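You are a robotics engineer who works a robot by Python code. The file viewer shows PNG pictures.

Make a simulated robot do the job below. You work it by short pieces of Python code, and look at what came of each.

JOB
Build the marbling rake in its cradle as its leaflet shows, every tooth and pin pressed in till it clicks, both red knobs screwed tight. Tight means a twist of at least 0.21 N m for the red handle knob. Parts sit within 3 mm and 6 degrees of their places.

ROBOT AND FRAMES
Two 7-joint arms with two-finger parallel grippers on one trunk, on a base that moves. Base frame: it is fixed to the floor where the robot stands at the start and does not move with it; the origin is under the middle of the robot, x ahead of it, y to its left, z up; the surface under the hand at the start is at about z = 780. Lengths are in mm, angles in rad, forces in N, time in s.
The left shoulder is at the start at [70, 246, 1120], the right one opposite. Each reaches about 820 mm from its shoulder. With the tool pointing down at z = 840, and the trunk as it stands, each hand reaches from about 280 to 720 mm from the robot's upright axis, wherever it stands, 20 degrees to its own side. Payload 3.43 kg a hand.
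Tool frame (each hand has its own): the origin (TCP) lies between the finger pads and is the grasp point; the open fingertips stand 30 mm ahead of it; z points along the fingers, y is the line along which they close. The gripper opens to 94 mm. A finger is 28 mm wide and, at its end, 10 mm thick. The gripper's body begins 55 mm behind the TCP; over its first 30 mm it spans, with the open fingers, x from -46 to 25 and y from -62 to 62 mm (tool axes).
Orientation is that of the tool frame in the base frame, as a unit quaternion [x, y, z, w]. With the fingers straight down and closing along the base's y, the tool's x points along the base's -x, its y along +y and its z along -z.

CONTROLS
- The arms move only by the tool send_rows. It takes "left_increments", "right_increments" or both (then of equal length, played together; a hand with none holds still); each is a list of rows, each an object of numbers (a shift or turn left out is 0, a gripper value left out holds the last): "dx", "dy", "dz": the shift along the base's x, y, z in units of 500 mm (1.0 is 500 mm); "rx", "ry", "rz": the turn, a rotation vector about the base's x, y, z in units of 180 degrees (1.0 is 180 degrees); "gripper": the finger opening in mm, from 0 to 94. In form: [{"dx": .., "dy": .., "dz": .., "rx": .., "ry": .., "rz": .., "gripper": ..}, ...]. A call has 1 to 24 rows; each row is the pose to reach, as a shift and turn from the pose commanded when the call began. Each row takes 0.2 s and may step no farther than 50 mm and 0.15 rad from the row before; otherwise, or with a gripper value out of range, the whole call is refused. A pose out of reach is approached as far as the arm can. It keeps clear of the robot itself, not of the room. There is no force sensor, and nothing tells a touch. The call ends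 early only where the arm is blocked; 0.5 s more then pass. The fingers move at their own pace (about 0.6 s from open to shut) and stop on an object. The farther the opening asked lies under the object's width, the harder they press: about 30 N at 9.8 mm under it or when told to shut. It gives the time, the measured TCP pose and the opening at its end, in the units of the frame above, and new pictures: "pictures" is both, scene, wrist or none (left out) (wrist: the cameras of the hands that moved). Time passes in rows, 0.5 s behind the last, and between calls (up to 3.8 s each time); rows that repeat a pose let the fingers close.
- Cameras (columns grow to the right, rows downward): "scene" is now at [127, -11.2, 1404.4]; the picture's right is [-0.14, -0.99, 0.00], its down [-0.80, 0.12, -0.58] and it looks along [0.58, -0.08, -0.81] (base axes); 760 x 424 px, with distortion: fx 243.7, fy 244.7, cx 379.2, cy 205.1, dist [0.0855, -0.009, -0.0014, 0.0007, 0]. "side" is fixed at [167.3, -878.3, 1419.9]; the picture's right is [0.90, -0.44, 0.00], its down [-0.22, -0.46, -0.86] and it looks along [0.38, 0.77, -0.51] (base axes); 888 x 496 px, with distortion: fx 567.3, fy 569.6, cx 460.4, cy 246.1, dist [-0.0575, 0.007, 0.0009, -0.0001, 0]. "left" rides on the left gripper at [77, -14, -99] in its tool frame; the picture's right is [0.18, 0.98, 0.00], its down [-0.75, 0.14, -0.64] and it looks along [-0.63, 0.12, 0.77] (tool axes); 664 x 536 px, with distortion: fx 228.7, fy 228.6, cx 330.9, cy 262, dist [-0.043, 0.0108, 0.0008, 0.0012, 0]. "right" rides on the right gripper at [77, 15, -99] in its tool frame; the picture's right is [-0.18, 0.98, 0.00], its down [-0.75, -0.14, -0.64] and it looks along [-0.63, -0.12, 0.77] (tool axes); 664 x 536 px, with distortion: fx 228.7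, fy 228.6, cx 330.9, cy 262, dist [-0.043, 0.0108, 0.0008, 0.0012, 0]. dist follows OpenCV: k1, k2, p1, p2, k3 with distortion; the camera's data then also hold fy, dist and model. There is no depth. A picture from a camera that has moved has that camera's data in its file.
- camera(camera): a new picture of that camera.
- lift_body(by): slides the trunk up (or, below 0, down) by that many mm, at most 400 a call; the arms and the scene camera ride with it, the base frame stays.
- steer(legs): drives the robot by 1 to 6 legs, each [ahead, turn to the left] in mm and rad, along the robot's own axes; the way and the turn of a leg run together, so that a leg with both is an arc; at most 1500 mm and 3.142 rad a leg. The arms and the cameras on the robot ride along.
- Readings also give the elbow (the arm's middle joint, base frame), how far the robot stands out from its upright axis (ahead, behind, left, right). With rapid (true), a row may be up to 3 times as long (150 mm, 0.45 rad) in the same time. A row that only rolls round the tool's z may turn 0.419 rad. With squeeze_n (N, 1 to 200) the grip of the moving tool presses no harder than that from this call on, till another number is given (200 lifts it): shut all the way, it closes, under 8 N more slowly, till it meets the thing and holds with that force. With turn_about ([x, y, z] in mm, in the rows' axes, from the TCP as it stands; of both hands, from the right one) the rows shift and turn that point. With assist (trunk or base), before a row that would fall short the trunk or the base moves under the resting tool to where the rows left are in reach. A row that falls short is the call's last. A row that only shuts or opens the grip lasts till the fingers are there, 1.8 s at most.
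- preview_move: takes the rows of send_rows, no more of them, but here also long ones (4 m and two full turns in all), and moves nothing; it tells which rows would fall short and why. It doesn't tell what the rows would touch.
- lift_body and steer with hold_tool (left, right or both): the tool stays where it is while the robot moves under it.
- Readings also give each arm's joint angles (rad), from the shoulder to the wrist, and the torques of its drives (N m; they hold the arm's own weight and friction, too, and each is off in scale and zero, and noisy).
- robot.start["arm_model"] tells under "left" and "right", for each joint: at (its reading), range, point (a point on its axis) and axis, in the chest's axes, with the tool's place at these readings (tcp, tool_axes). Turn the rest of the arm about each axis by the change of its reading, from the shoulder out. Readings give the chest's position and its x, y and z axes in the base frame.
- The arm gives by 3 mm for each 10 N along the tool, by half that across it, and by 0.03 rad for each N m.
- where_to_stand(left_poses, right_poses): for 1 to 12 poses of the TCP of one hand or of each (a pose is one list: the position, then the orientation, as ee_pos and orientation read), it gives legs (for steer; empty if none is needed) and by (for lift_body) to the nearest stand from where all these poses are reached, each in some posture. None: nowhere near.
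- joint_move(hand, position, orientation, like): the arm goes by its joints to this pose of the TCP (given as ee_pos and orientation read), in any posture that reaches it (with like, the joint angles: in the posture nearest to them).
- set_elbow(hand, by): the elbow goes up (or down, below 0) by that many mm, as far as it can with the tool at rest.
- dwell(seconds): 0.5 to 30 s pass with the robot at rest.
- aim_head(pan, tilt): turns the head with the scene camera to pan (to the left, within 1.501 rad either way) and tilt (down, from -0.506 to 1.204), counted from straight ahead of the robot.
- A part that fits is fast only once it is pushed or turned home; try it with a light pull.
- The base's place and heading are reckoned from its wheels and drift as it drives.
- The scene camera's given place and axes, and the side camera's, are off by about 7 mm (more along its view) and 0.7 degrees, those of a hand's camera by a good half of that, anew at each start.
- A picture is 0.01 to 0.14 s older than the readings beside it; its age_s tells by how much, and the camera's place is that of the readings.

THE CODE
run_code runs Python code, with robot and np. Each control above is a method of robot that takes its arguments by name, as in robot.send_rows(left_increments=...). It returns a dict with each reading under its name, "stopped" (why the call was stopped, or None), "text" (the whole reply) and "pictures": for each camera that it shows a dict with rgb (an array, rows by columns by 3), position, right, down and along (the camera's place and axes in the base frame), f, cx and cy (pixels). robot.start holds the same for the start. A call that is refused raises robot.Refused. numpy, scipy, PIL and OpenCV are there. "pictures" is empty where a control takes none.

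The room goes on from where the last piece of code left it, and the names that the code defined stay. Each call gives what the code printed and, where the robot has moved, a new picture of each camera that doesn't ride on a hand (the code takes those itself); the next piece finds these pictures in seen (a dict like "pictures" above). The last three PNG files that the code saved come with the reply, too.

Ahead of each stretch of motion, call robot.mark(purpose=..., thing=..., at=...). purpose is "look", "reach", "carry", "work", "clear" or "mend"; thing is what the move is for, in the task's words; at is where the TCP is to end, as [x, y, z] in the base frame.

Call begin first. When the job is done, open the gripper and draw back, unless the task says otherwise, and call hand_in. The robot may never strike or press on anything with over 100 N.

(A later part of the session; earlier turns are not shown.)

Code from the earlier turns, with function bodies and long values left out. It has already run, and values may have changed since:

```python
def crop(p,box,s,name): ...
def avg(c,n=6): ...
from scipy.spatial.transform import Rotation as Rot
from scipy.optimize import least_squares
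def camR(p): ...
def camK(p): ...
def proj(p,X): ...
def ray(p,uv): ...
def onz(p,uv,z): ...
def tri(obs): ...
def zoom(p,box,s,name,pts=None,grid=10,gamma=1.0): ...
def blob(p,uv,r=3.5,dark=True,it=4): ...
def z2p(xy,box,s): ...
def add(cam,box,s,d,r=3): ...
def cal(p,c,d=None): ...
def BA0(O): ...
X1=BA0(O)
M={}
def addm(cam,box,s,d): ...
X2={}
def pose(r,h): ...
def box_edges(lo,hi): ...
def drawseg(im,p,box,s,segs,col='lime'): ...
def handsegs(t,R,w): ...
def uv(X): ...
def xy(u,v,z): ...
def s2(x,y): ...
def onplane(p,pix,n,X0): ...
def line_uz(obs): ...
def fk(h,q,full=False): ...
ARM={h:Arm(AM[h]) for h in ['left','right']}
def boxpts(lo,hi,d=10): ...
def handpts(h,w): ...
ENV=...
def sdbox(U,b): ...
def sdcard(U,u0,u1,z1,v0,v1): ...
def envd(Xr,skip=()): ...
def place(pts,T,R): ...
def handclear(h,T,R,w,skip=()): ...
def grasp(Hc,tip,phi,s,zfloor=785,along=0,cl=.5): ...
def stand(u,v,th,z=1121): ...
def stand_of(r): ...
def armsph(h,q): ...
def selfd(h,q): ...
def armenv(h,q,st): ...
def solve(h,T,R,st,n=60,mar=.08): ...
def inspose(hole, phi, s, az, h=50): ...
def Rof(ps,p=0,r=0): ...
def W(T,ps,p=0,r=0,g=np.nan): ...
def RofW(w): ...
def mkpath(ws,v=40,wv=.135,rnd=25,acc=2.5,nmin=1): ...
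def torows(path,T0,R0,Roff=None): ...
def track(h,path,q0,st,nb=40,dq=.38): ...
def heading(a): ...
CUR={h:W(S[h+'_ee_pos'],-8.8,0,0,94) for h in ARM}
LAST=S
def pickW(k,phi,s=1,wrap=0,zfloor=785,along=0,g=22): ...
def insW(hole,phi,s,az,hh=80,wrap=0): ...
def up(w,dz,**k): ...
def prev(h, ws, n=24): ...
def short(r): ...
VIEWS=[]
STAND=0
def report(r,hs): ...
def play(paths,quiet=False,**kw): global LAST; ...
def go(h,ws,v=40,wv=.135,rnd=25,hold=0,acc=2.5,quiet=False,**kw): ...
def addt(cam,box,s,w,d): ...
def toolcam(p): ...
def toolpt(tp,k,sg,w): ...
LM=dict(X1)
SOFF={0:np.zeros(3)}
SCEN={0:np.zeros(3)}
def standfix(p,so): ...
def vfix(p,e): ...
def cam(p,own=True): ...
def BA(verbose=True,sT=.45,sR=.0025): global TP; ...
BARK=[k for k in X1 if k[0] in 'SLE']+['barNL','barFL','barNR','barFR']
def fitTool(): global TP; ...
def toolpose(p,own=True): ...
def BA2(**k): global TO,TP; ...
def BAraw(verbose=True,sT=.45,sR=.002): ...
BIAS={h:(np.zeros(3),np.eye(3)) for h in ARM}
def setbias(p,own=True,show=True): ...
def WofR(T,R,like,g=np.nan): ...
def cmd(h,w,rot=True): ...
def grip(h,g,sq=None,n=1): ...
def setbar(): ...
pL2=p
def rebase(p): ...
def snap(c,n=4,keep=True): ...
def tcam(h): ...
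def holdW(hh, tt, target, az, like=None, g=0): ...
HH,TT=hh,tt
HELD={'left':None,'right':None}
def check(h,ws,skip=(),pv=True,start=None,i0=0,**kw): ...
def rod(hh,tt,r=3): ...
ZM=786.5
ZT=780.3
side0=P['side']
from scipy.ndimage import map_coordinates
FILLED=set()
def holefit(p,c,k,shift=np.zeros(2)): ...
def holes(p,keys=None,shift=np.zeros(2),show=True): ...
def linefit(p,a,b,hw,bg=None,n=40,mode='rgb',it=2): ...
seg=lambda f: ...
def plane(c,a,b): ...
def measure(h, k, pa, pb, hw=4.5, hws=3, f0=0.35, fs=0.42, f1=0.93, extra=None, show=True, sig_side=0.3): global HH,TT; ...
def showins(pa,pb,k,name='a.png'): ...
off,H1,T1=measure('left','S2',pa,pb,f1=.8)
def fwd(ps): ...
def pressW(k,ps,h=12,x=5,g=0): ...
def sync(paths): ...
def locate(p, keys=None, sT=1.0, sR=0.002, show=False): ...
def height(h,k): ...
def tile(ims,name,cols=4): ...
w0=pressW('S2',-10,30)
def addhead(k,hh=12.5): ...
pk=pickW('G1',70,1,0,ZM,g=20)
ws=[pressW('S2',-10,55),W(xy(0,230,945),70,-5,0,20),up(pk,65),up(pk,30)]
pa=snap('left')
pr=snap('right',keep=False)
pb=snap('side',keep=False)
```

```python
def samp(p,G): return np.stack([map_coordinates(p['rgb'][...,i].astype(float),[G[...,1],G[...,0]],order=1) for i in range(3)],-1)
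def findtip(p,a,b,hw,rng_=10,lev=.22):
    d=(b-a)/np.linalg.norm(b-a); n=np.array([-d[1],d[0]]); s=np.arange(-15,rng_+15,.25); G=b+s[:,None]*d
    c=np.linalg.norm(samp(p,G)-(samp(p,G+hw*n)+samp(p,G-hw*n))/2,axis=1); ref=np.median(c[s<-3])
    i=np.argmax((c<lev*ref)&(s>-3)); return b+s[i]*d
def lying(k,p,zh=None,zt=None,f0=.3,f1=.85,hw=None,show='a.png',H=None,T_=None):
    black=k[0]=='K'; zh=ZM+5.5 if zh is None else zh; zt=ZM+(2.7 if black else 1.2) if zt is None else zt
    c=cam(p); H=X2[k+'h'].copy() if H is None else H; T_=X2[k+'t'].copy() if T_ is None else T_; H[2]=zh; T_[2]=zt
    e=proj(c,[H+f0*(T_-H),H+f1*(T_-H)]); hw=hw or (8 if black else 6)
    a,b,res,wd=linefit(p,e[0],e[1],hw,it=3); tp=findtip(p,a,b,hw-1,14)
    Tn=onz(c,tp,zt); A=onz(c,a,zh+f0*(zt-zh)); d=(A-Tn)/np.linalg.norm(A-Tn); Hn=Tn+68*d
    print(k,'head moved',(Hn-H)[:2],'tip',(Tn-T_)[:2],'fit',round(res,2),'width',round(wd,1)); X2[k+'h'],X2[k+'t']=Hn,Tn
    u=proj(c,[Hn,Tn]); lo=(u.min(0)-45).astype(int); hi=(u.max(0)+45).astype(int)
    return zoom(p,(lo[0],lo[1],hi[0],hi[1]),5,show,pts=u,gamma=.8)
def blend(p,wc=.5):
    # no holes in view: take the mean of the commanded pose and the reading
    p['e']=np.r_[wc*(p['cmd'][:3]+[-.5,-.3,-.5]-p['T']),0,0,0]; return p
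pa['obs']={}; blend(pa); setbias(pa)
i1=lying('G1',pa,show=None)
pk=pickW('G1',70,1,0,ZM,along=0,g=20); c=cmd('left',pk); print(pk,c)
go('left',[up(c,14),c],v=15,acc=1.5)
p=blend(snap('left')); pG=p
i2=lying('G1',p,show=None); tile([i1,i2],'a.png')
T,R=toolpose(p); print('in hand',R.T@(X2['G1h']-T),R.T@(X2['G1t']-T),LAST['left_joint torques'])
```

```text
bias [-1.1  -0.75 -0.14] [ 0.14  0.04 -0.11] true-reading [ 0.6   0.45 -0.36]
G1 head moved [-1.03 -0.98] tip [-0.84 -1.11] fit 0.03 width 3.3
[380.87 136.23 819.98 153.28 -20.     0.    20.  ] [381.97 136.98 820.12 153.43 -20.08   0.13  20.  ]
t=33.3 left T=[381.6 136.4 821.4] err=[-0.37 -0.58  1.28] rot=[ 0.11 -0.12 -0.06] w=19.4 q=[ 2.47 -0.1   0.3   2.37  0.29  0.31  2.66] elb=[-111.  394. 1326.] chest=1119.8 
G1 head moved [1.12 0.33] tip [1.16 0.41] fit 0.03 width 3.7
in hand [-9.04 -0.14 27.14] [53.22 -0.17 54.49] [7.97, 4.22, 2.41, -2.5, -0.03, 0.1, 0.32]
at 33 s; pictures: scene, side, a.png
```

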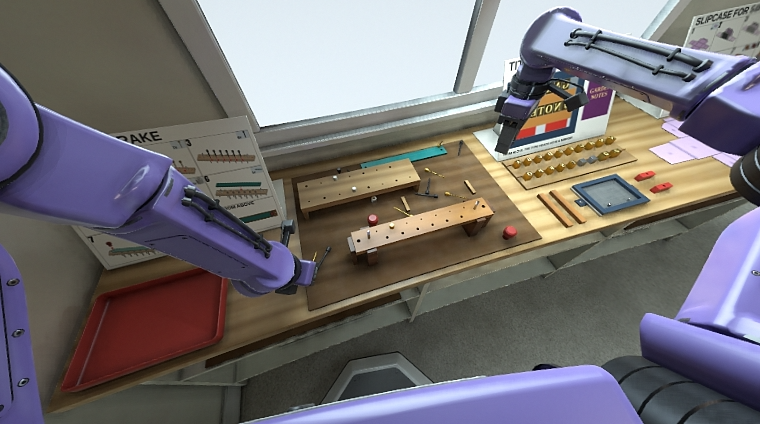

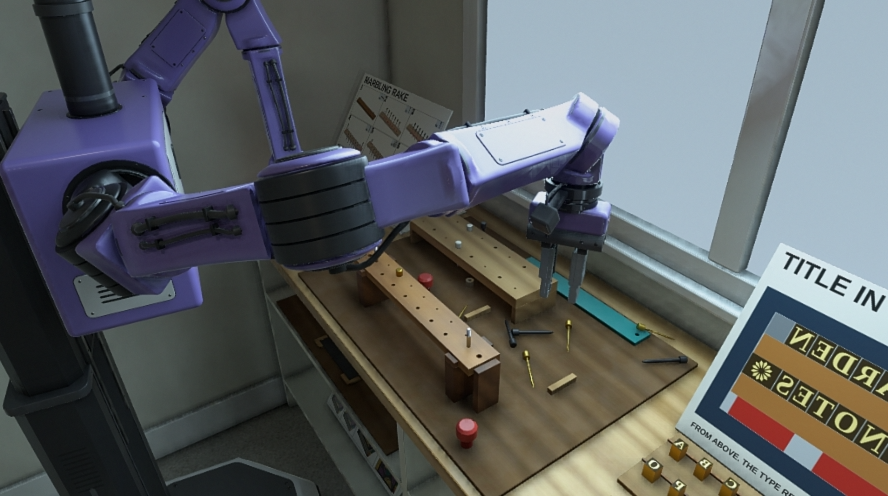

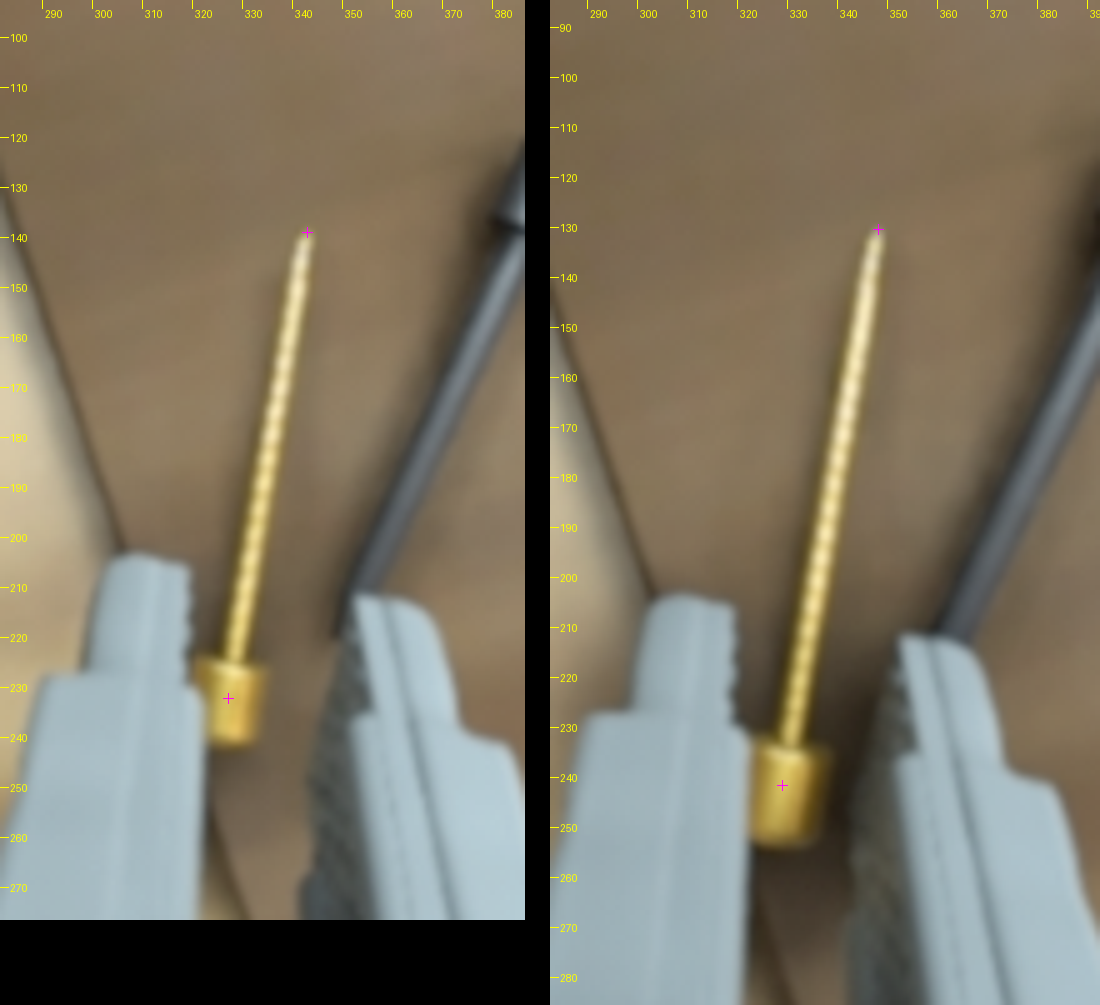

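```python
def inhand(k,p):
    global HH,TT,side0
    T,R=toolpose(p); HH,TT=R.T@(X2[k+'h']-T),R.T@(X2[k+'t']-T); HH[1]=TT[1]=0; HELD[p['cam']]=rod(HH,TT); print('in hand',HH,TT,'angle',np.degrees(np.arctan2(*(TT-HH)[[0,2]])))
    side0=snap('side',keep=False)
def look(h,k,keep=False,excl=False,**kw):
    global pa,pb,off,H1,T1
    pa=snap(h,keep=keep); locate(pa,[j for j in X1 if not(excl and j==k)]); pb=snap('side',keep=False); setbias(pa); print('holes',pa.get('n'))
    off,H1,T1=measure(h,k,pa,pb,**kw); showins(pa,pb,k)
grip('left',0,15); inhand('G1',pG)
iw=holdW(HH,TT,LM['S3']+[0,0,8],-40)
ws=[up(CUR['left'],95),W(xy(25,190,1005),0,15),up(iw,35),iw]
check('left',ws); r=short(prev('left',ws+[up(iw,-32)])); print(r)
if r=='OK':
    robot.mark(purpose='carry',thing='brass tooth',at=up(iw,-32)[:3].tolist())
    go('left',ws,hold=1); look('left','S3',True)
```

```text
t=34.2 left T=[381.4 136.4 821.4] err=[-0.57 -0.58  1.28] rot=[ 0.09 -0.23 -0.06] w=11.0 q=[ 2.47 -0.1   0.3   2.38  0.28  0.32  2.65] elb=[-111.  394. 1326.] chest=1119.6 
in hand [-9.04  0.   27.14] [53.22  0.   54.49] angle 66.28688342219507
35 rows; fingers 45.0 hS2 @34; body 49.6 stud1 @34 held [6, 29, 67, 83, 73, 62, 52, 44, 39, 36, 36, 36, 38, 39, 41, 43, 46, 49, 52, 55, 56, 57, 57, 57, 49, 35, 22, 16, 24, 35, 30, 33, 34, 15, 8] row 23, 24 (row 23: the arm would meet the robot's body; short by 8.0 mm and 0.07 rad; another posture of the arm reaches the
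row 23, 24 (row 23: the arm would meet the robot's body; short by 18.0 mm and 0.087 rad; another posture of the arm reaches t
at 34 s; pictures: scene, side
```

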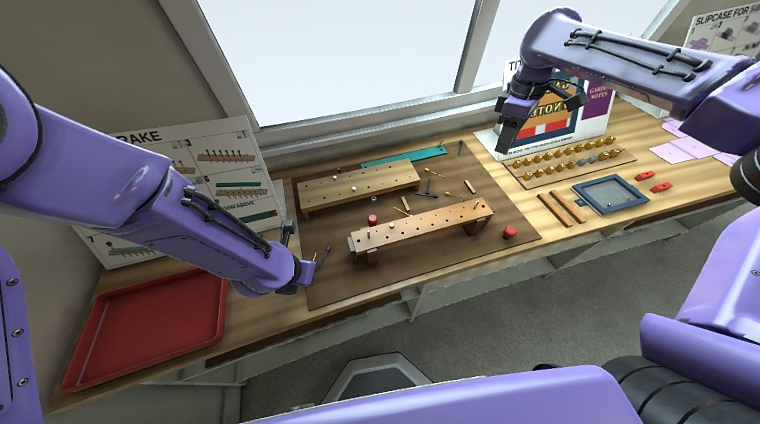

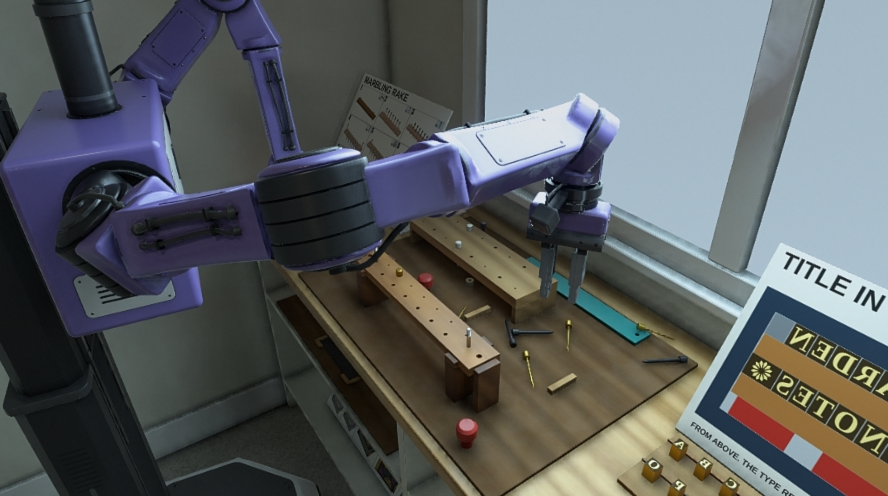

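```python
for az in (-25,-35,-45,-55):
  for via in [W(xy(25,190,1005),0,15),W(xy(60,220,1000),60,10),W(xy(40,150,1005),-40,15),W(xy(60,250,1000),90,25)]:
    iw=holdW(HH,TT,LM['S3']+[0,0,8],az); ws=[up(CUR['left'],95),via,up(iw,35),iw]
    print(az,via[3:5],short(prev('left',ws+[up(iw,-32)])))
iw=holdW(HH,TT,LM['S3']+[0,0,8],-40); ws=[up(CUR['left'],95),W(xy(25,190,1005),0,15),up(iw,35),iw]
print(prev('left',ws)['text'])
i,qs,b,hist=track('left',mkpath([CUR['left']]+ws),LAST['left_joint angles'],stand_of(LAST)); print(i); print(np.c_[qs,b][:12])
```

```text
-25 [ 0. 15.] OK
-25 [60. 10.] OK
-25 [-40.  15.] row 22 (row 22: the arm would meet the robot's body; short by 6.0 mm and 0.052 rad; another posture of the arm reaches the la
-25 [90. 25.] OK
-35 [ 0. 15.] row 23, 24 (row 23: the arm would meet the robot's body; short by 39.0 mm and 0.192 rad; another posture of the arm reaches t
-35 [60. 10.] row 22, 23, 24 (row 22: the arm would meet the robot's body; short by 0.0 mm and 0.122 rad; another posture of the arm reache
-35 [-40.  15.] row 23, 24 (row 23: the arm would meet the robot's body; short by 11.0 mm and 0.087 rad; another posture of the arm reaches t
-35 [90. 25.] row 23, 24 (row 23: the arm would meet the robot's body; short by 1.0 mm and 0.105 rad; another posture of the arm reaches th
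-45 [ 0. 15.] OK
-45 [60. 10.] OK
-45 [-40.  15.] OK
-45 [90. 25.] row 21, 22 (row 21: the arm would meet the robot's body; short by 0.0 mm and 0.087 rad; another posture of the arm reaches th
-55 [ 0. 15.] OK
-55 [60. 10.] OK
-55 [-40.  15.] OK
-55 [90. 25.] OK
left hand would fall short: row 23, 24 (row 23: the arm would meet the robot's body; short by 8.0 mm and 0.07 rad; another posture of the arm reaches the last pose; with assist the robot looks for a place from which the rows are in reach)
-1
[[ 2.28 -0.13  0.89  2.15 -2.37 -1.24  2.79 44.31]
 [ 2.14 -0.03  0.95  2.15 -2.38 -1.32  2.66 44.31]
 [ 1.94  0.1   1.05  2.15 -2.4  -1.41  2.48 44.31]
 [ 1.5   0.28  1.33  2.15 -2.51 -1.55  2.11 44.31]
 [ 1.64  0.24  1.23  2.15 -2.47 -1.52  2.22 44.31]
 [ 1.79  0.18  1.14  2.15 -2.43 -1.47  2.35 44.31]
 [ 1.37  0.3   1.42  2.15 -2.55 -1.57  2.   44.31]
 [ 1.11  0.32  1.6   2.15 -2.64 -1.59  1.79 44.31]
 [ 2.39 -0.23  0.85  2.15 -2.37 -1.17  2.91 44.31]
 [ 1.27  0.31  1.49  2.15 -2.58 -1.58  1.92 44.31]
 [ 0.99  0.31  1.68  2.15 -2.69 -1.59  1.68 44.31]]
at 34 s; pictures: scene, side
```

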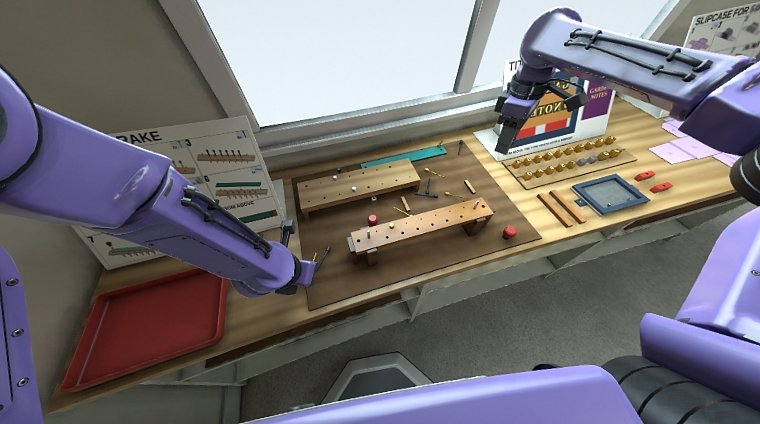

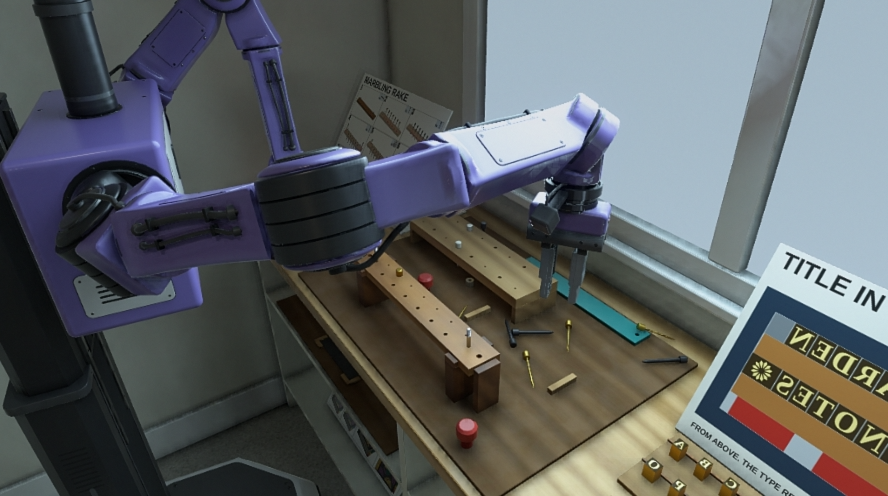

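```python
iw=holdW(HH,TT,LM['S3']+[0,0,8],-47); ws=[up(CUR['left'],95),W(xy(45,200,1005),20,10),up(iw,35),iw]
check('left',ws+[up(iw,-30)],pv=False); r=short(prev('left',ws+[up(iw,-30)])); print(r)
if r=='OK':
    robot.mark(purpose='carry',thing='brass tooth',at=up(iw,-30)[:3].tolist())
    go('left',ws,hold=1); look('left','S3',True)
```

```text
36 rows; fingers 19.3 hS2 @35; body 17.2 stud1 @35 held [6, 29, 67, 83, 73, 62, 53, 46, 41, 39, 40, 41, 43, 45, 48, 47, 48, 49, 51, 53, 55, 53, 44, 35, 26, 19, 17, 22, 33, 32, 30, 33, 38, 9, -9, -9] 
OK
t=42.3 left T=[ 425.9 -110.2  949.4] err=[-0.99 -0.62 -0.26] rot=[-0.23  0.03  0.12] w=10.9 q=[ 2.23 -0.03  0.87  2.17 -2.56 -1.15  2.71] elb=[ -70.  395. 1280.] chest=1119.8 
bias [-0.39 -0.28 -0.97] [-0.28  0.03  0.15] true-reading [ 0.61  0.34 -0.71]
holes 16
left shift px [-0.04 -0.01] [0.08 0.01] fit 0.12 width 4.8 hole res [-0.04 -0.11]
side shift px [-0.4   0.02] [-0.12  0.01] fit 0.06 width 2.1 hole res [-0.19  0.15]
tip shift [0.13 0.03] head shift [-0.21  0.1 ] sd [0.21 0.32] tip-hole [-0.25 -0.54  7.1 ] lean deg [ 0.26 -0.34]
at 42 s; pictures: scene, side, a.png
```

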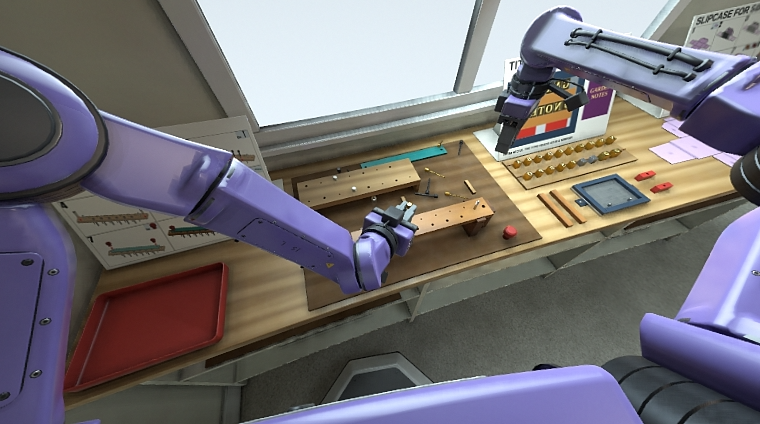

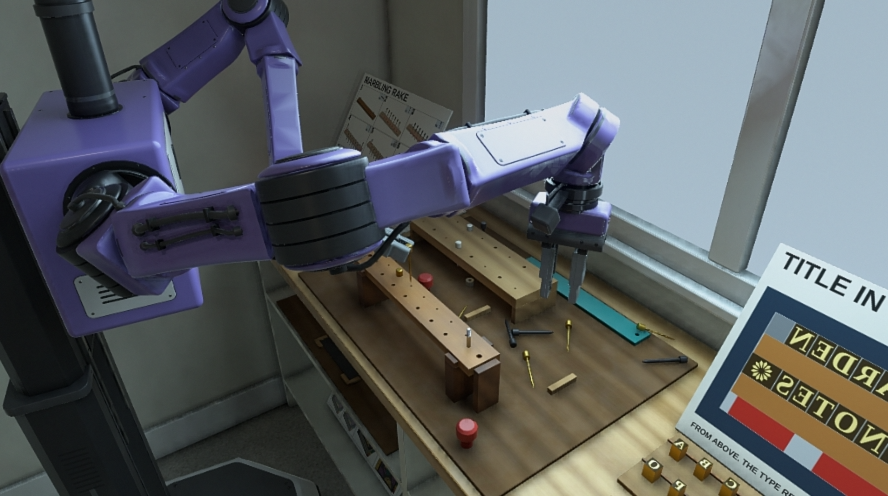

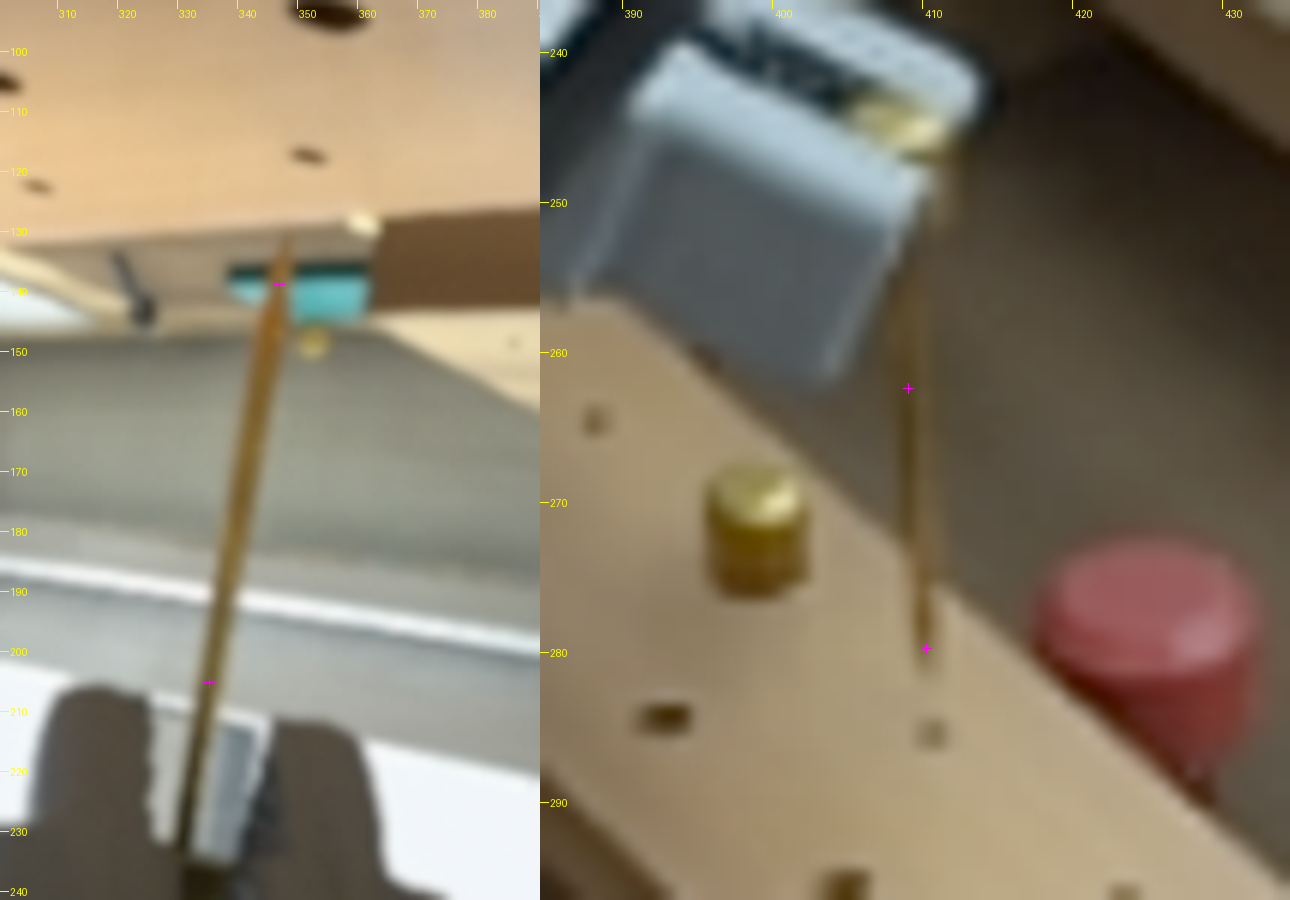

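```python
def enter(h,k,depth=7,**kw):
    global pbefore
    pbefore=pa; c=CUR[h].copy(); c[:2]-=off[:2]; c1=c.copy(); c1[2]-=max(0,off[2]-4)*.5; c[2]-=off[2]+depth
    p=np.vstack([[c1],mkpath([c1,c],v=4,acc=1)]); play({h:p})
    look(h,k,excl=True,f1=.8,**kw)
    ok=abs(off[2]+depth)<1.5 and np.linalg.norm(off[:2])<1.2 and np.linalg.norm((T1-H1)[:2])<2.5
    print('entered' if ok else 'CHECK'); return ok
ok=enter('left','S3')
```

```text
t=43.8 left T=[ 426.5 -110.5  935. ] err=[-0.64 -1.45 -0.56] rot=[-0.2  -0.08  0.05] w=10.9 q=[ 2.13  0.    0.87  2.16 -2.59 -1.19  2.66] elb=[ -56.  398. 1258.] chest=1119.6 
bias [-0.19 -0.72 -0.63] [-0.24 -0.    0.14] true-reading [ 0.45  0.74 -0.07]
holes 13
left shift px [-0.01 -0.  ] [-0.02 -0.  ] fit 0.05 width 4.7 hole res [0. 0.]
side shift px [-0.19  0.01] [-0.37  0.02] fit 0.03 width 2.0 hole res [-0.19  0.15]
tip shift [-0.3   0.17] head shift [-0.    0.01] sd [0.28 0.4 ] tip-hole [-0.2  -0.25 -6.65] lean deg [-0.25 -0.11]
entered
at 44 s; pictures: scene, side, a.png
```

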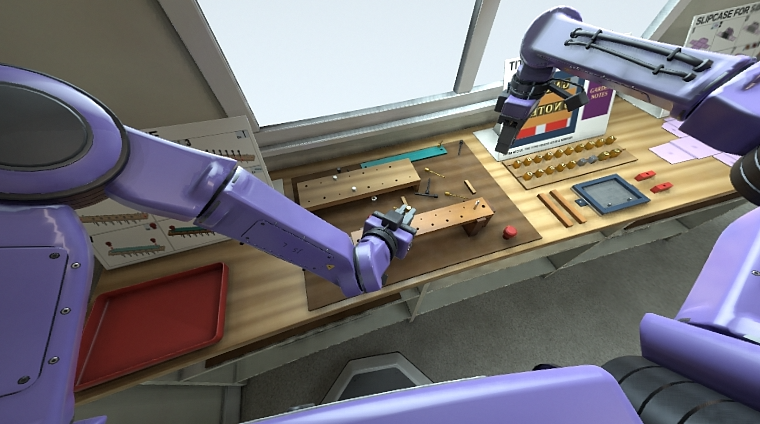

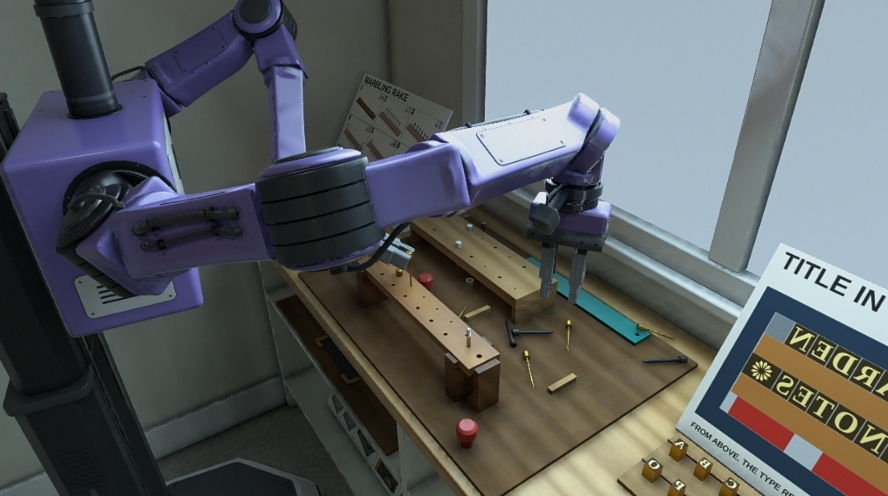

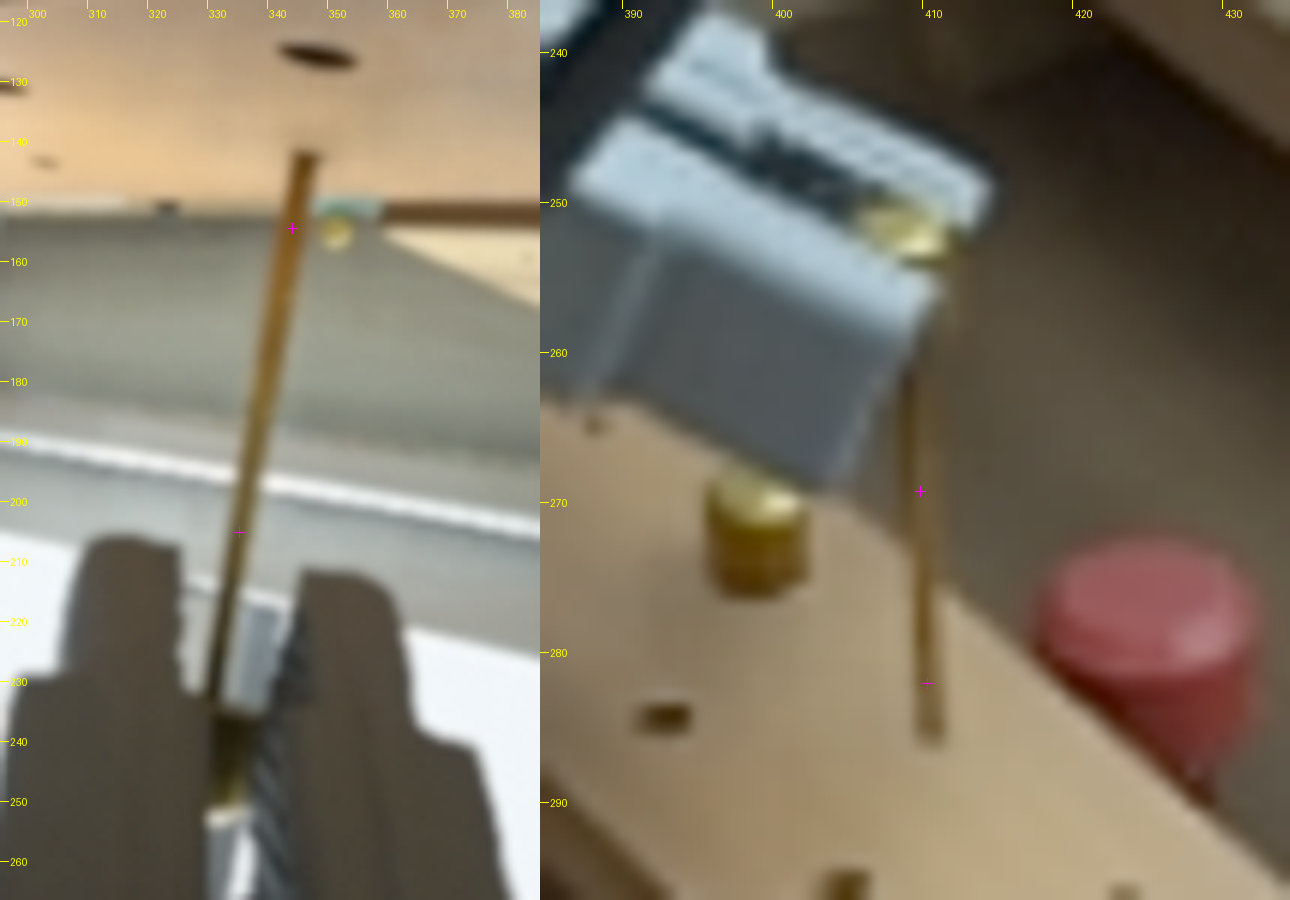

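```python
def release(h,k,feed,ps,g=22,name='brass tooth',x=5):
    c=up(CUR[h],-feed); cl=handclear(h,c[:3],RofW(c),g); print('clear',cl); assert min(cl)[0]>3
    top=74+off[2]-feed+1
    p=mkpath([CUR[h],c],v=10,acc=1.5); play({h:np.vstack([p,p[-1:]])},quiet=True); grip(h,g); HELD[h]=None; FILLED.add(k)
    w0=CUR[h]; pw=pressW(k,ps,top+6,x); 
    rise=LM[k][2]+top+9-(w0[:3]+handpts(h,g)[0][:,:3]@RofW(w0).T)[:,2].min()
    w1=up(w0,rise); mid=(w1+up(pw,10))/2; mid[2]+=7; mid[6]=10
    ws=[w1,mid,up(pw,10),pw]
    ENV['tmp']=tuple(np.repeat(uv(LM[k]),2)+[-6,6,-6,6,0,top]); check(h,ws,i0=2,rnd=15); del ENV['tmp']
    return ws,top
def press(h,k,ps,ws,name='brass tooth',x=5,to=2.5,top=12):
    robot.mark(purpose='work',thing=name+': press in till it clicks',at=pressW(k,ps,top,x)[:3].tolist())
    if ws:
        go(h,ws,rnd=15,quiet=True)
        p=locate(snap(h,keep=False),BARK[:15]); setbias(p)
    b=BIAS[h][0]*[1,1,0]; a=pressW(k,ps,top+4,x); a[:3]-=b; e=pressW(k,ps,top-12+to,x); e[:3]-=b
    p=np.vstack([mkpath([CUR[h],a],v=14,acc=1.5),mkpath([a,e],v=4.5,acc=.5)]); play({h:np.vstack([p,p[-1:]])},quiet=True)
    p=height(h,k); addhead(k); return p
ws,top=release('left','S3',22,-15)
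p=press('left','S3',-15,ws)
zoom(p,(200,100,480,300),4,'a.png')
```

```text
clear ((np.float64(11.9), 'hS2'), (np.float64(12.1), 'stud1'))
t=45.7 left T=[ 427.3 -109.3  912.8] err=[ 0.16 -0.25 -0.76] rot=[-0.23 -0.14  0.01] w=21.9 q=[ 2.06 -0.02  0.84  2.13 -2.63 -1.24  2.69] elb=[ -44.  396. 1238.] chest=1119.6 
14 rows; fingers 6.0 tmp @13; body 54.3 stud1 @2 OK
bias [-0.66 -1.3  -0.32] [ 0.04  0.01 -0.21] true-reading [-0.   -0.23  0.24]
cmd tip 2.50  seen tip 12.61  reading 12.6 n=12 tq [4.29, 1.97, 1.46, -0.97, 0.06, -0.23, 0.33]
at 51 s; pictures: scene, side, a.png
```

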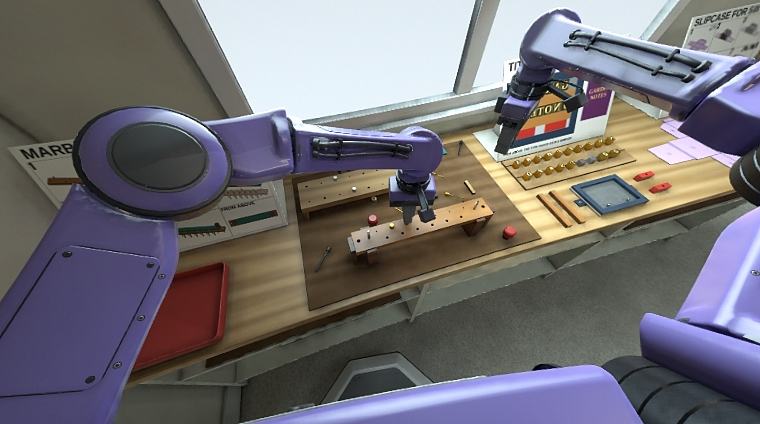

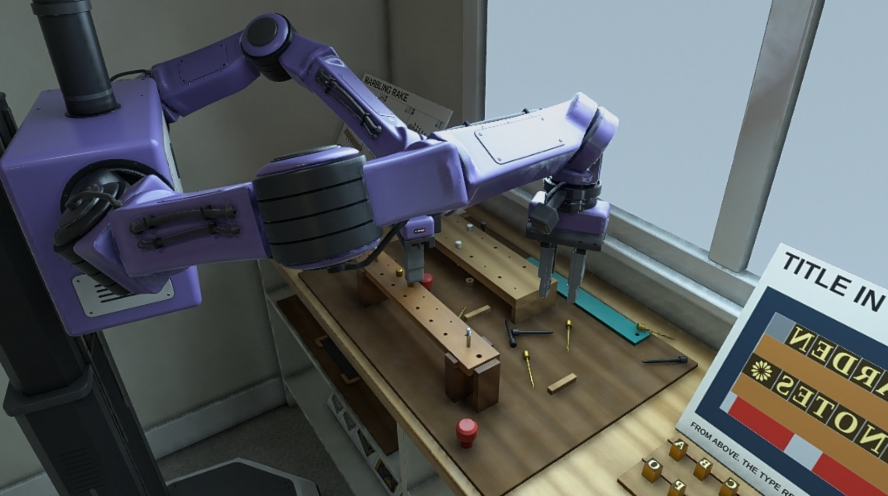

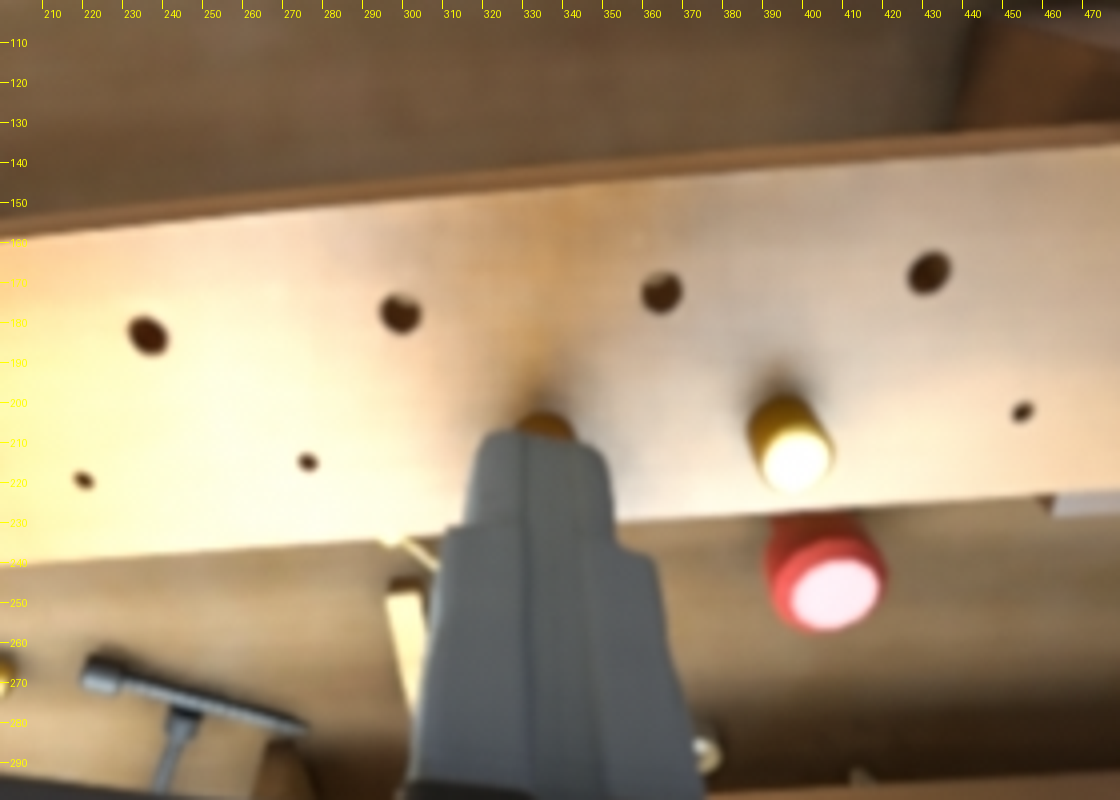

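```python
BA(False)
for k in ['rackNL','rackFL','rackNR','rackFR','W1','W2','K5top','KA','KB','st1a','st1b','st2a','st2b','SP1','leafNR','leafFR','G3h','tealFL','tealNR','T1','T2']: print(k,uv(LM[k]).round(1),end='; ')
V0=[cam(v) for v in VIEWS[:4]]
print('leaf corner',uv(onz(cam(pL2),(273.5,198),ZT+3)))
print('leaf top right',uv(tri([(V0[1],z2p((1279,668),(240,0),6)),(V0[0],z2p((1230,52),(0,105),5)),(V0[2],(331.5,277.5))])[0]))
print('sill',line_uz([(V0[1],z2p((1428,980),(420,100),4.5)),(V0[2],(300,243.5))]),line_uz([(V0[1],z2p((1408,1015),(420,100),4.5)),(V0[2],(300,238.5))]),line_uz([(V0[1],z2p((1505,842),(420,100),4.5)),(V0[2],(300,267))]))
X2['G3h']=LM['G3h'].copy(); X2['G3t']=onz(V0[2],M['G3t']['left'],ZM+1.2); print(uv(X2['G3t']),np.linalg.norm(X2['G3t']-X2['G3h']))
ENV['rack']=(159,261,-66,294,785,843)
def armcheck(h,w,st=None,like=None):
    st=st or stand_of(LAST); q,d=solve(h,w[:3],RofW(w),st,60)
    if not len(q): return 'no ik'
    e=armenv(h,q,st); return f'arm env {e.min():.0f}..{e.max():.0f} q4 {q[:,3].mean():.2f}'
for phi in (88,92,96,100):
    for al in (0,-5,-10):
        pk=pickW('G3',phi,1,0,ZM,along=al,g=16); T,R=pk[:3],RofW(pk)
        print(phi,al,'head',R.T@(X2['G3h']-T),handclear('left',T,R,16),armcheck('left',pk))
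```

```text
rackNL [159.5 292.6 842.7]; rackFL [260.3 293.6 842.7]; rackNR [162.6 -67.7 842.7]; rackFR [262.3 -66.5 842.8]; W1 [181.3 135.5 854.1]; W2 [241.  179.8 854.1]; K5top [264.2 162.2 860.9]; KA [ 85.8 107.4 823.5]; KB [ -61.2 -232.3  823.1]; st1a [148.8  -8.1 797.3]; st1b [ 98.2  -7.8 795.3]; st2a [ 151.6 -228.6  797. ]; st2b [ 100.7 -227.5  794.4]; SP1 [169.8  79.3 799.1]; leafNR [167.2 348.7 776.7]; leafFR [353.  346.9 784.3]; G3h [278.5 296.  791.5]; tealFL [333.7  82.4 795. ]; tealNR [ 293.6 -230.6  793.2]; T1 [313.3  67.4 793.3]; T2 [ 315.6 -217.5  794.7]; leaf corner [162.23 346.85 783.3 ]
leaf top right [ 315.55  348.63 1042.47]
sill [360.68 896.58] [358.79 881.07] [381.64 945.95]
[304.11 235.41 787.7 ] 65.9349203933036
88 0 head [-7.25  0.   25.74] ((np.float64(-3.3), 'rack'), (np.float64(-1.9), 'leaf')) arm env -2..-2 q4 0.51
88 -5 head [-12.24   0.    25.57] ((np.float64(-4.6), 'rack'), (np.float64(2.5), 'leaf')) arm env 3..3 q4 0.44
88 -10 head [-17.24   0.    25.39] ((np.float64(-3.0), 'rack'), (np.float64(7.0), 'leaf')) arm env 7..7 q4 0.32
92 0 head [-5.73  0.   26.19] ((np.float64(-3.1), 'rack'), (np.float64(7.0), 'leaf')) arm env 10..10 q4 0.19
92 -5 head [-10.72   0.    26.37] ((np.float64(-4.6), 'rack'), (np.float64(11.6), 'leaf')) no ik
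92 -10 head [-15.72   0.    26.54] ((np.float64(-2.8), 'rack'), (np.float64(12.1), 'sill')) no ik
96 0 head [-3.02 -0.   27.27] ((np.float64(-3.6), 'rack'), (np.float64(9.7), 'sill')) no ik
96 -5 head [-8.  -0.  27.8] ((np.float64(-4.6), 'rack'), (np.float64(8.1), 'sill')) no ik
96 -10 head [-12.97  -0.    28.32] ((np.float64(-3.4), 'rack'), (np.float64(6.6), 'sill')) no ik
100 0 head [-0.15  0.   27.93] ((np.float64(-4.2), 'rack'), (np.float64(4.5), 'sill')) no ik
100 -5 head [-5.07  0.   28.8 ] ((np.float64(-4.6), 'rack'), (np.float64(2.8), 'sill')) no ik
100 -10 head [-10.     0.    29.67] ((np.float64(-3.9), 'rack'), (np.float64(1.2), 'sill')) no ik
at 51 s; pictures: none, as the robot has not moved
```

```python
WF=[np.eye(3),np.zeros(3)]   # wheel frame -> the frame of my measurements
def pose(r,h): return WF[0]@np.array(r[h+'_ee_pos'],float)+WF[1],WF[0]@Rot.from_quat(r[h+'_orientation']).as_matrix()
def stand_of(r): return (WF[0]@np.array(r['chest position'],float)+WF[1],WF[0]@np.array(r['chest axes'],float).T)
def torows(path,T0,R0):
    rows=[]
    for w in path:
        d=WF[0].T@(w[:3]-T0)/500; rv=WF[0].T@Rot.from_matrix(RofW(w)@R0.T).as_rotvec()/np.pi
        r=dict(dx=d[0],dy=d[1],dz=d[2],rx=rv[0],ry=rv[1],rz=rv[2])
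        if not np.isnan(w[6]): r['gripper']=float(np.clip(w[6],0,94))
        rows.append({k:float(x) for k,x in r.items()})
    return rows
def snap(c,n=4,keep=True):
    p=avg(c,n); p['cam']=c; p['stand']=STAND; p['t']=LAST['t']; p['obs']={}
    if c in ARM: p['T'],p['R']=pose(LAST,c); p['w']=LAST[c+'_gripper_width']; p['cmd']=CUR[c].copy(); rebase(p)
    if c=='scene':
        p['position']=WF[0]@p['position']+WF[1]
        for k in('right','down','along'): p[k]=WF[0]@p[k]
    if c=='side':
        p['stand']=0
        for k in('position','right','down','along'): p[k]=VIEWS[1][k]
    if keep: VIEWS.append(p); p['id']=len(VIEWS)-1
    return p
def shiftCUR(Rz,t):
    a=np.degrees(np.arctan2(Rz[1,0],Rz[0,0]))
    for h in ARM: CUR[h][:3]=Rz@CUR[h][:3]+t; CUR[h][3]+=a
def yawof(R): return np.arctan2(R[1,0],R[0,0])
def drive(legs):
    global LAST,STAND
    s0=stand_of(LAST); r=robot.steer(legs=legs); LAST=r; s1=stand_of(r)
    Rz=Rot.from_euler('z',yawof(s1[1])-yawof(s0[1])).as_matrix(); t=s1[0]-Rz@s0[0]; t[2]=0
    shiftCUR(Rz,t); STAND+=1; SOFF[STAND]=np.zeros(3); SCEN[STAND]=s1[0]*[1,1,0]
    print(r['stopped'],r['robot x, y, heading'],'centre',uv(s1[0]),'heading',np.degrees(yawof(s1[1]))-8.8); report(r,ARM)
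def refix(cams=('scene','left','right'),shifts={}):
    # where the base really stands, from the holes
    ps=[snap(c,keep=False) for c in cams]; so=np.zeros(3)
    for it in range(3):
        SOFF[STAND]=so
        for p in ps: p['obs']={}; holes(p,show=(it==2),shift=shifts.get(p['cam'],(0,0)) if it==0 else (0,0))
        pp=[p for p in ps if len(p['obs'])>1]
        def f(y):
            r=[y[:3]/[10,10,.03]]
            for j,p in enumerate(pp):
                e=y[3+6*j:9+6*j]; q=((proj(standfix(vfix(cal(p,p['cam']),e),y[:3]),[LM[k] for k in p['obs']])-np.array(list(p['obs'].values())))/(.5 if p['cam']=='scene' else .25)).ravel()
                r+=[q/(1+(q/3)**2)**.25,e[:3]/.6,e[3:]/.002]
            return np.concatenate(r)
        so=least_squares(f,np.r_[so,np.zeros(6*len(pp))],x_scale='jac').x[:3]
    print('stand correction',so[:2],np.degrees(so[2]))
    c=SCEN[STAND]; Rz=Rot.from_euler('z',so[2]).as_matrix(); t=c-Rz@c+np.r_[so[:2],0]
    WF[0],WF[1]=Rz@WF[0],Rz@WF[1]+t; shiftCUR(Rz,t); SOFF[STAND]=np.zeros(3)
robot.mark(purpose='reach',thing='brass tooth behind the rack',at=xy(287,276,817).tolist())
w=W(xy(45,130,985),10,0,0,10)
go('left',[up(CUR['left'],45),w])
drive([[0,-np.radians(13)]]); refix()
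```

```text
t=53.1 left T=[464.1 -31.3 985.3] err=[-1.48 -1.65  0.3 ] rot=[ 0.04 -0.23 -0.16] w=8.3 q=[ 2.28  0.05  0.94  1.57 -0.4  -1.34  1.8 ] elb=[ -75.  422. 1296.] chest=1118.8 
None [-0.3, 5.1, -0.229] centre [-410.61  230.23 1118.8 ] heading -21.709153968450067
t=55.0 left T=[ 445.2 -132.5  984.3] err=[-2.2   0.25 -0.7 ] rot=[-0.1  -0.23 -0.05] w=8.3 q=[ 2.28  0.05  0.94  1.57 -0.4  -1.34  1.8 ] elb=[ -44.  343. 1296.] chest=1118.8 
t=55.0 right T=[ 465.9 -500.4 1009.8] err=[-0.23 -0.37 -0.2 ] rot=[ 0.07  0.01 -0.01] w=26.5 q=[ 2.12  0.88  0.97  1.33 -0.61 -1.93  0.19] elb=[-343. -284. 1213.] chest=1118.8 
{'S1': [-0.0, -0.2], 'S4': [-0.2, -0.1], 'S5': [-0.0, -0.2], 'S6': [0.2, 0.0], 'S7': [-0.0, -0.0], 'L1': [0.0, -0.0], 'L2': [-0.1, -0.1], 'L3': [-0.1, -0.1], 'L4': [-0.1, -0.1], 'L5': [-0.0, -0.0], 'L6': [-0.1, -0.0], 'E1': [-0.1, -0.2], 'E2': [0.1, -0.0], 'F1': [0.1, -0.2], 'F2': [-0.0, -0.1], 'F3': [0.0, -0.0], 'F5': [0.0, -0.1], 'F6': [0.1, 0.0], 'B1': [0.1, -0.3], 'B2': [-0.1, 0.2], 'B4': [0.2, 0.2], 'B5': [0.1, -0.1], 'B6': [-0.0, 0.4], 'T1': [-0.3, -0.2]}
{'S1': [0.8, -1.4], 'S4': [0.7, -1.1], 'S5': [0.6, -1.1], 'S6': [0.5, -0.8], 'S7': [0.6, -0.6], 'L1': [0.9, -1.5], 'L2': [1.1, -1.4], 'L3': [0.9, -1.0], 'L4': [0.6, -1.1], 'L5': [0.7, -1.0], 'L6': [0.6, -0.9], 'E1': [0.7, -1.6], 'E2': [0.2, -0.9], 'F1': [0.4, -0.9], 'F2': [0.3, -0.9], 'F3': [0.5, -0.9], 'F8': [0.3, -0.6]}
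{'S1': [-2.3, -0.4], 'S4': [-1.6, -0.4], 'S5': [-1.6, -0.3], 'S6': [-1.5, -0.2], 'L1': [-2.5, -0.4], 'L2': [-2.0, -0.4], 'L3': [-1.9, -0.3], 'L4': [-2.0, -0.1], 'L5': [-1.7, -0.2], 'L6': [-1.4, -0.2], 'E2': [-1.1, -0.4], 'F1': [-1.9, -0.5], 'F2': [-1.9, -0.6], 'F3': [-1.6, -0.9], 'B1': [-1.7, -0.8]}
stand correction [ 0.25 -0.49] -0.1144401197532301
at 55 s; pictures: scene, side
```

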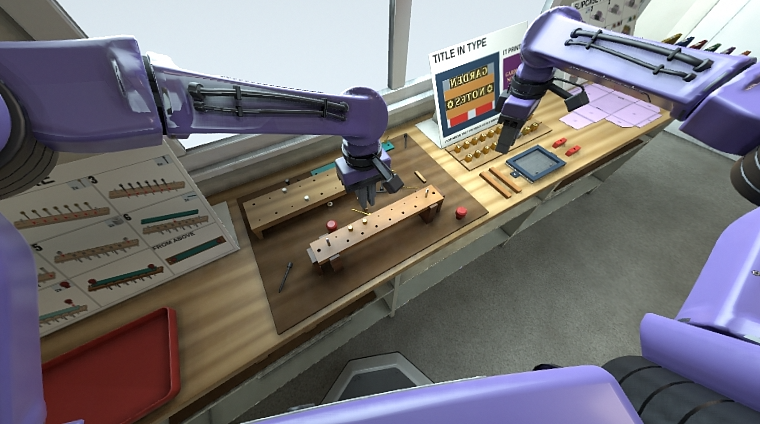

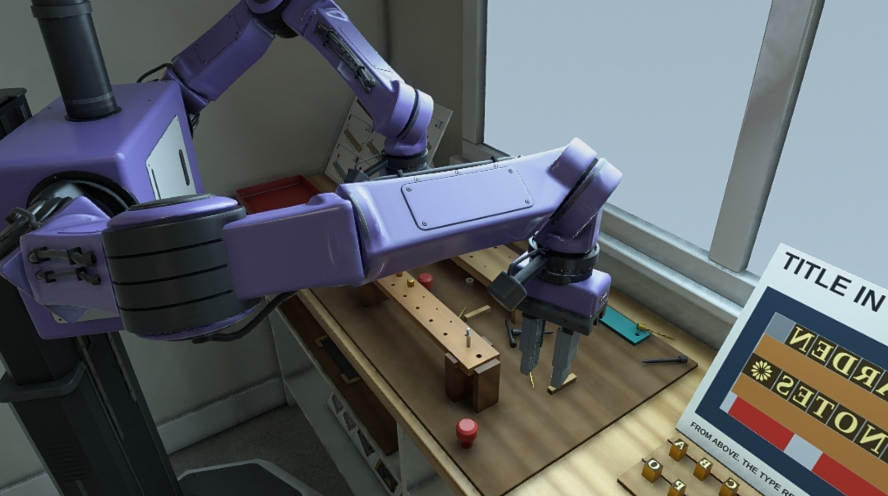

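```python
def handpts(h,w):
    s=1 if h=='right' else -1
    F=[boxpts((-14,w/2,11),(14,w/2+11,30),5),boxpts((-14,-w/2-11,11),(14,-w/2,30),5),boxpts((-14,w/2,-55),(14,w/2+16.5,11),7),boxpts((-14,-w/2-16.5,-55),(14,-w/2,11),7)]
    B=[boxpts((-24,-50,-100),(25,50,-55)),boxpts((-46,-30,-100),(-24,30,-55))]
    F=np.vstack(F);B=np.vstack(B)
    sph=[(0,0,-112,38),(0,0,-130,38),(0,0,-160,42),(0,0,-190,55),(83,16*s,-106,24),(55,10*s,-115,12)]
    return np.c_[F,np.zeros(len(F))],np.vstack([np.c_[B,np.zeros(len(B))],np.array(sph,float)])
def shankW(k,s_,phi=90,lat=0,g=10,zf=None,cl=.5,wrap=0,sgn=1):
    # fingertip's middle s_ mm from the head's centre toward the tip, lat mm along the tool's y
    a=X2[k+'t']-X2[k+'h']; a[2]=0; a/=np.linalg.norm(a); w=W([0,0,0],heading(-sgn*a)+360*wrap,sgn*(phi-90),0,g); R=RofW(w)
    c=X2[k+'h']+a*s_+R[:,1]*lat; c[2]=(ZM if zf is None else zf)+cl+14*abs(R[2,0]); w[:3]=c-30*R[:,2]; return w
for s_ in (14,18,22):
  for lat in (0,-2):
    pk=shankW('G3',s_,90,lat,11); print(s_,lat,uv(pk[:3]),handclear('left',pk[:3],RofW(pk),10),armcheck('left',pk))
pk=shankW('G3',22,90,-1.5,11); T,R=pk[:3],RofW(pk); hh,tt=R.T@(X2['G3h']-T),R.T@(X2['G3t']-T); hh[1]=tt[1]=0; print(hh,tt)
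reach=[W(xy(200,230,985),80,0,0,11),up(pk,130),up(pk,75)]
check('left',reach)
for az in (-10,-20,-30,-40,-50):
    iw=holdW(hh,tt,LM['S4']+[0,0,8],az); d=up(iw,-8-17)
    print(az,iw[4].round(),handclear('left',d[:3],RofW(d),14),short(prev('left',reach+[pk,up(pk,130),W(xy(120,170,1000),40,15),up(iw,35),iw,d])))
```

```text
14 0 [283.92 283.14 817.  ] ((np.float64(-2.3), 'rack'), (np.float64(10.9), 'leaf')) arm env -0..11 q4 1.06
14 -2 [285.76 283.92 817.  ] ((np.float64(-0.5), 'rack'), (np.float64(10.1), 'leaf')) arm env -2..10 q4 1.04
18 0 [285.48 279.46 817.  ] ((np.float64(-0.8), 'rack'), (np.float64(14.5), 'sill')) arm env 2..15 q4 1.04
18 -2 [287.32 280.24 817.  ] ((np.float64(1.1), 'rack'), (np.float64(13.3), 'sill')) arm env 0..14 q4 1.03
22 0 [287.04 275.78 817.  ] ((np.float64(0.8), 'rack'), (np.float64(13.5), 'sill')) arm env 4..18 q4 1.02
22 -2 [288.88 276.56 817.  ] ((np.float64(2.6), 'rack'), (np.float64(12.3), 'sill')) arm env 2..18 q4 1.01
[-22.     0.    25.51] [43.83  0.   29.3 ]
19 rows; fingers 20.2 rack @18; body 18.6 leaf @16 OK
-10 87.0 ((np.float64(10.2), 'hS3'), (np.float64(19.8), 'table')) row 22, 23, 24 (row 22: the arm would meet the robot's body; short by 27.0 mm and 0.192 rad; another posture of the arm reach
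-20 87.0 ((np.float64(6.7), 'hS3'), (np.float64(19.1), 'table')) row 22, 23, 24 (row 22: the arm would meet the robot's body; short by 24.0 mm and 0.192 rad; another posture of the arm reach
-30 87.0 ((np.float64(3.5), 'hS3'), (np.float64(9.8), 'bar')) OK
-40 87.0 ((np.float64(2.1), 'hS3'), (np.float64(6.7), 'bar')) OK
-50 87.0 ((np.float64(2.1), 'hS3'), (np.float64(6.7), 'bar')) OK
at 55 s; pictures: scene, side
```

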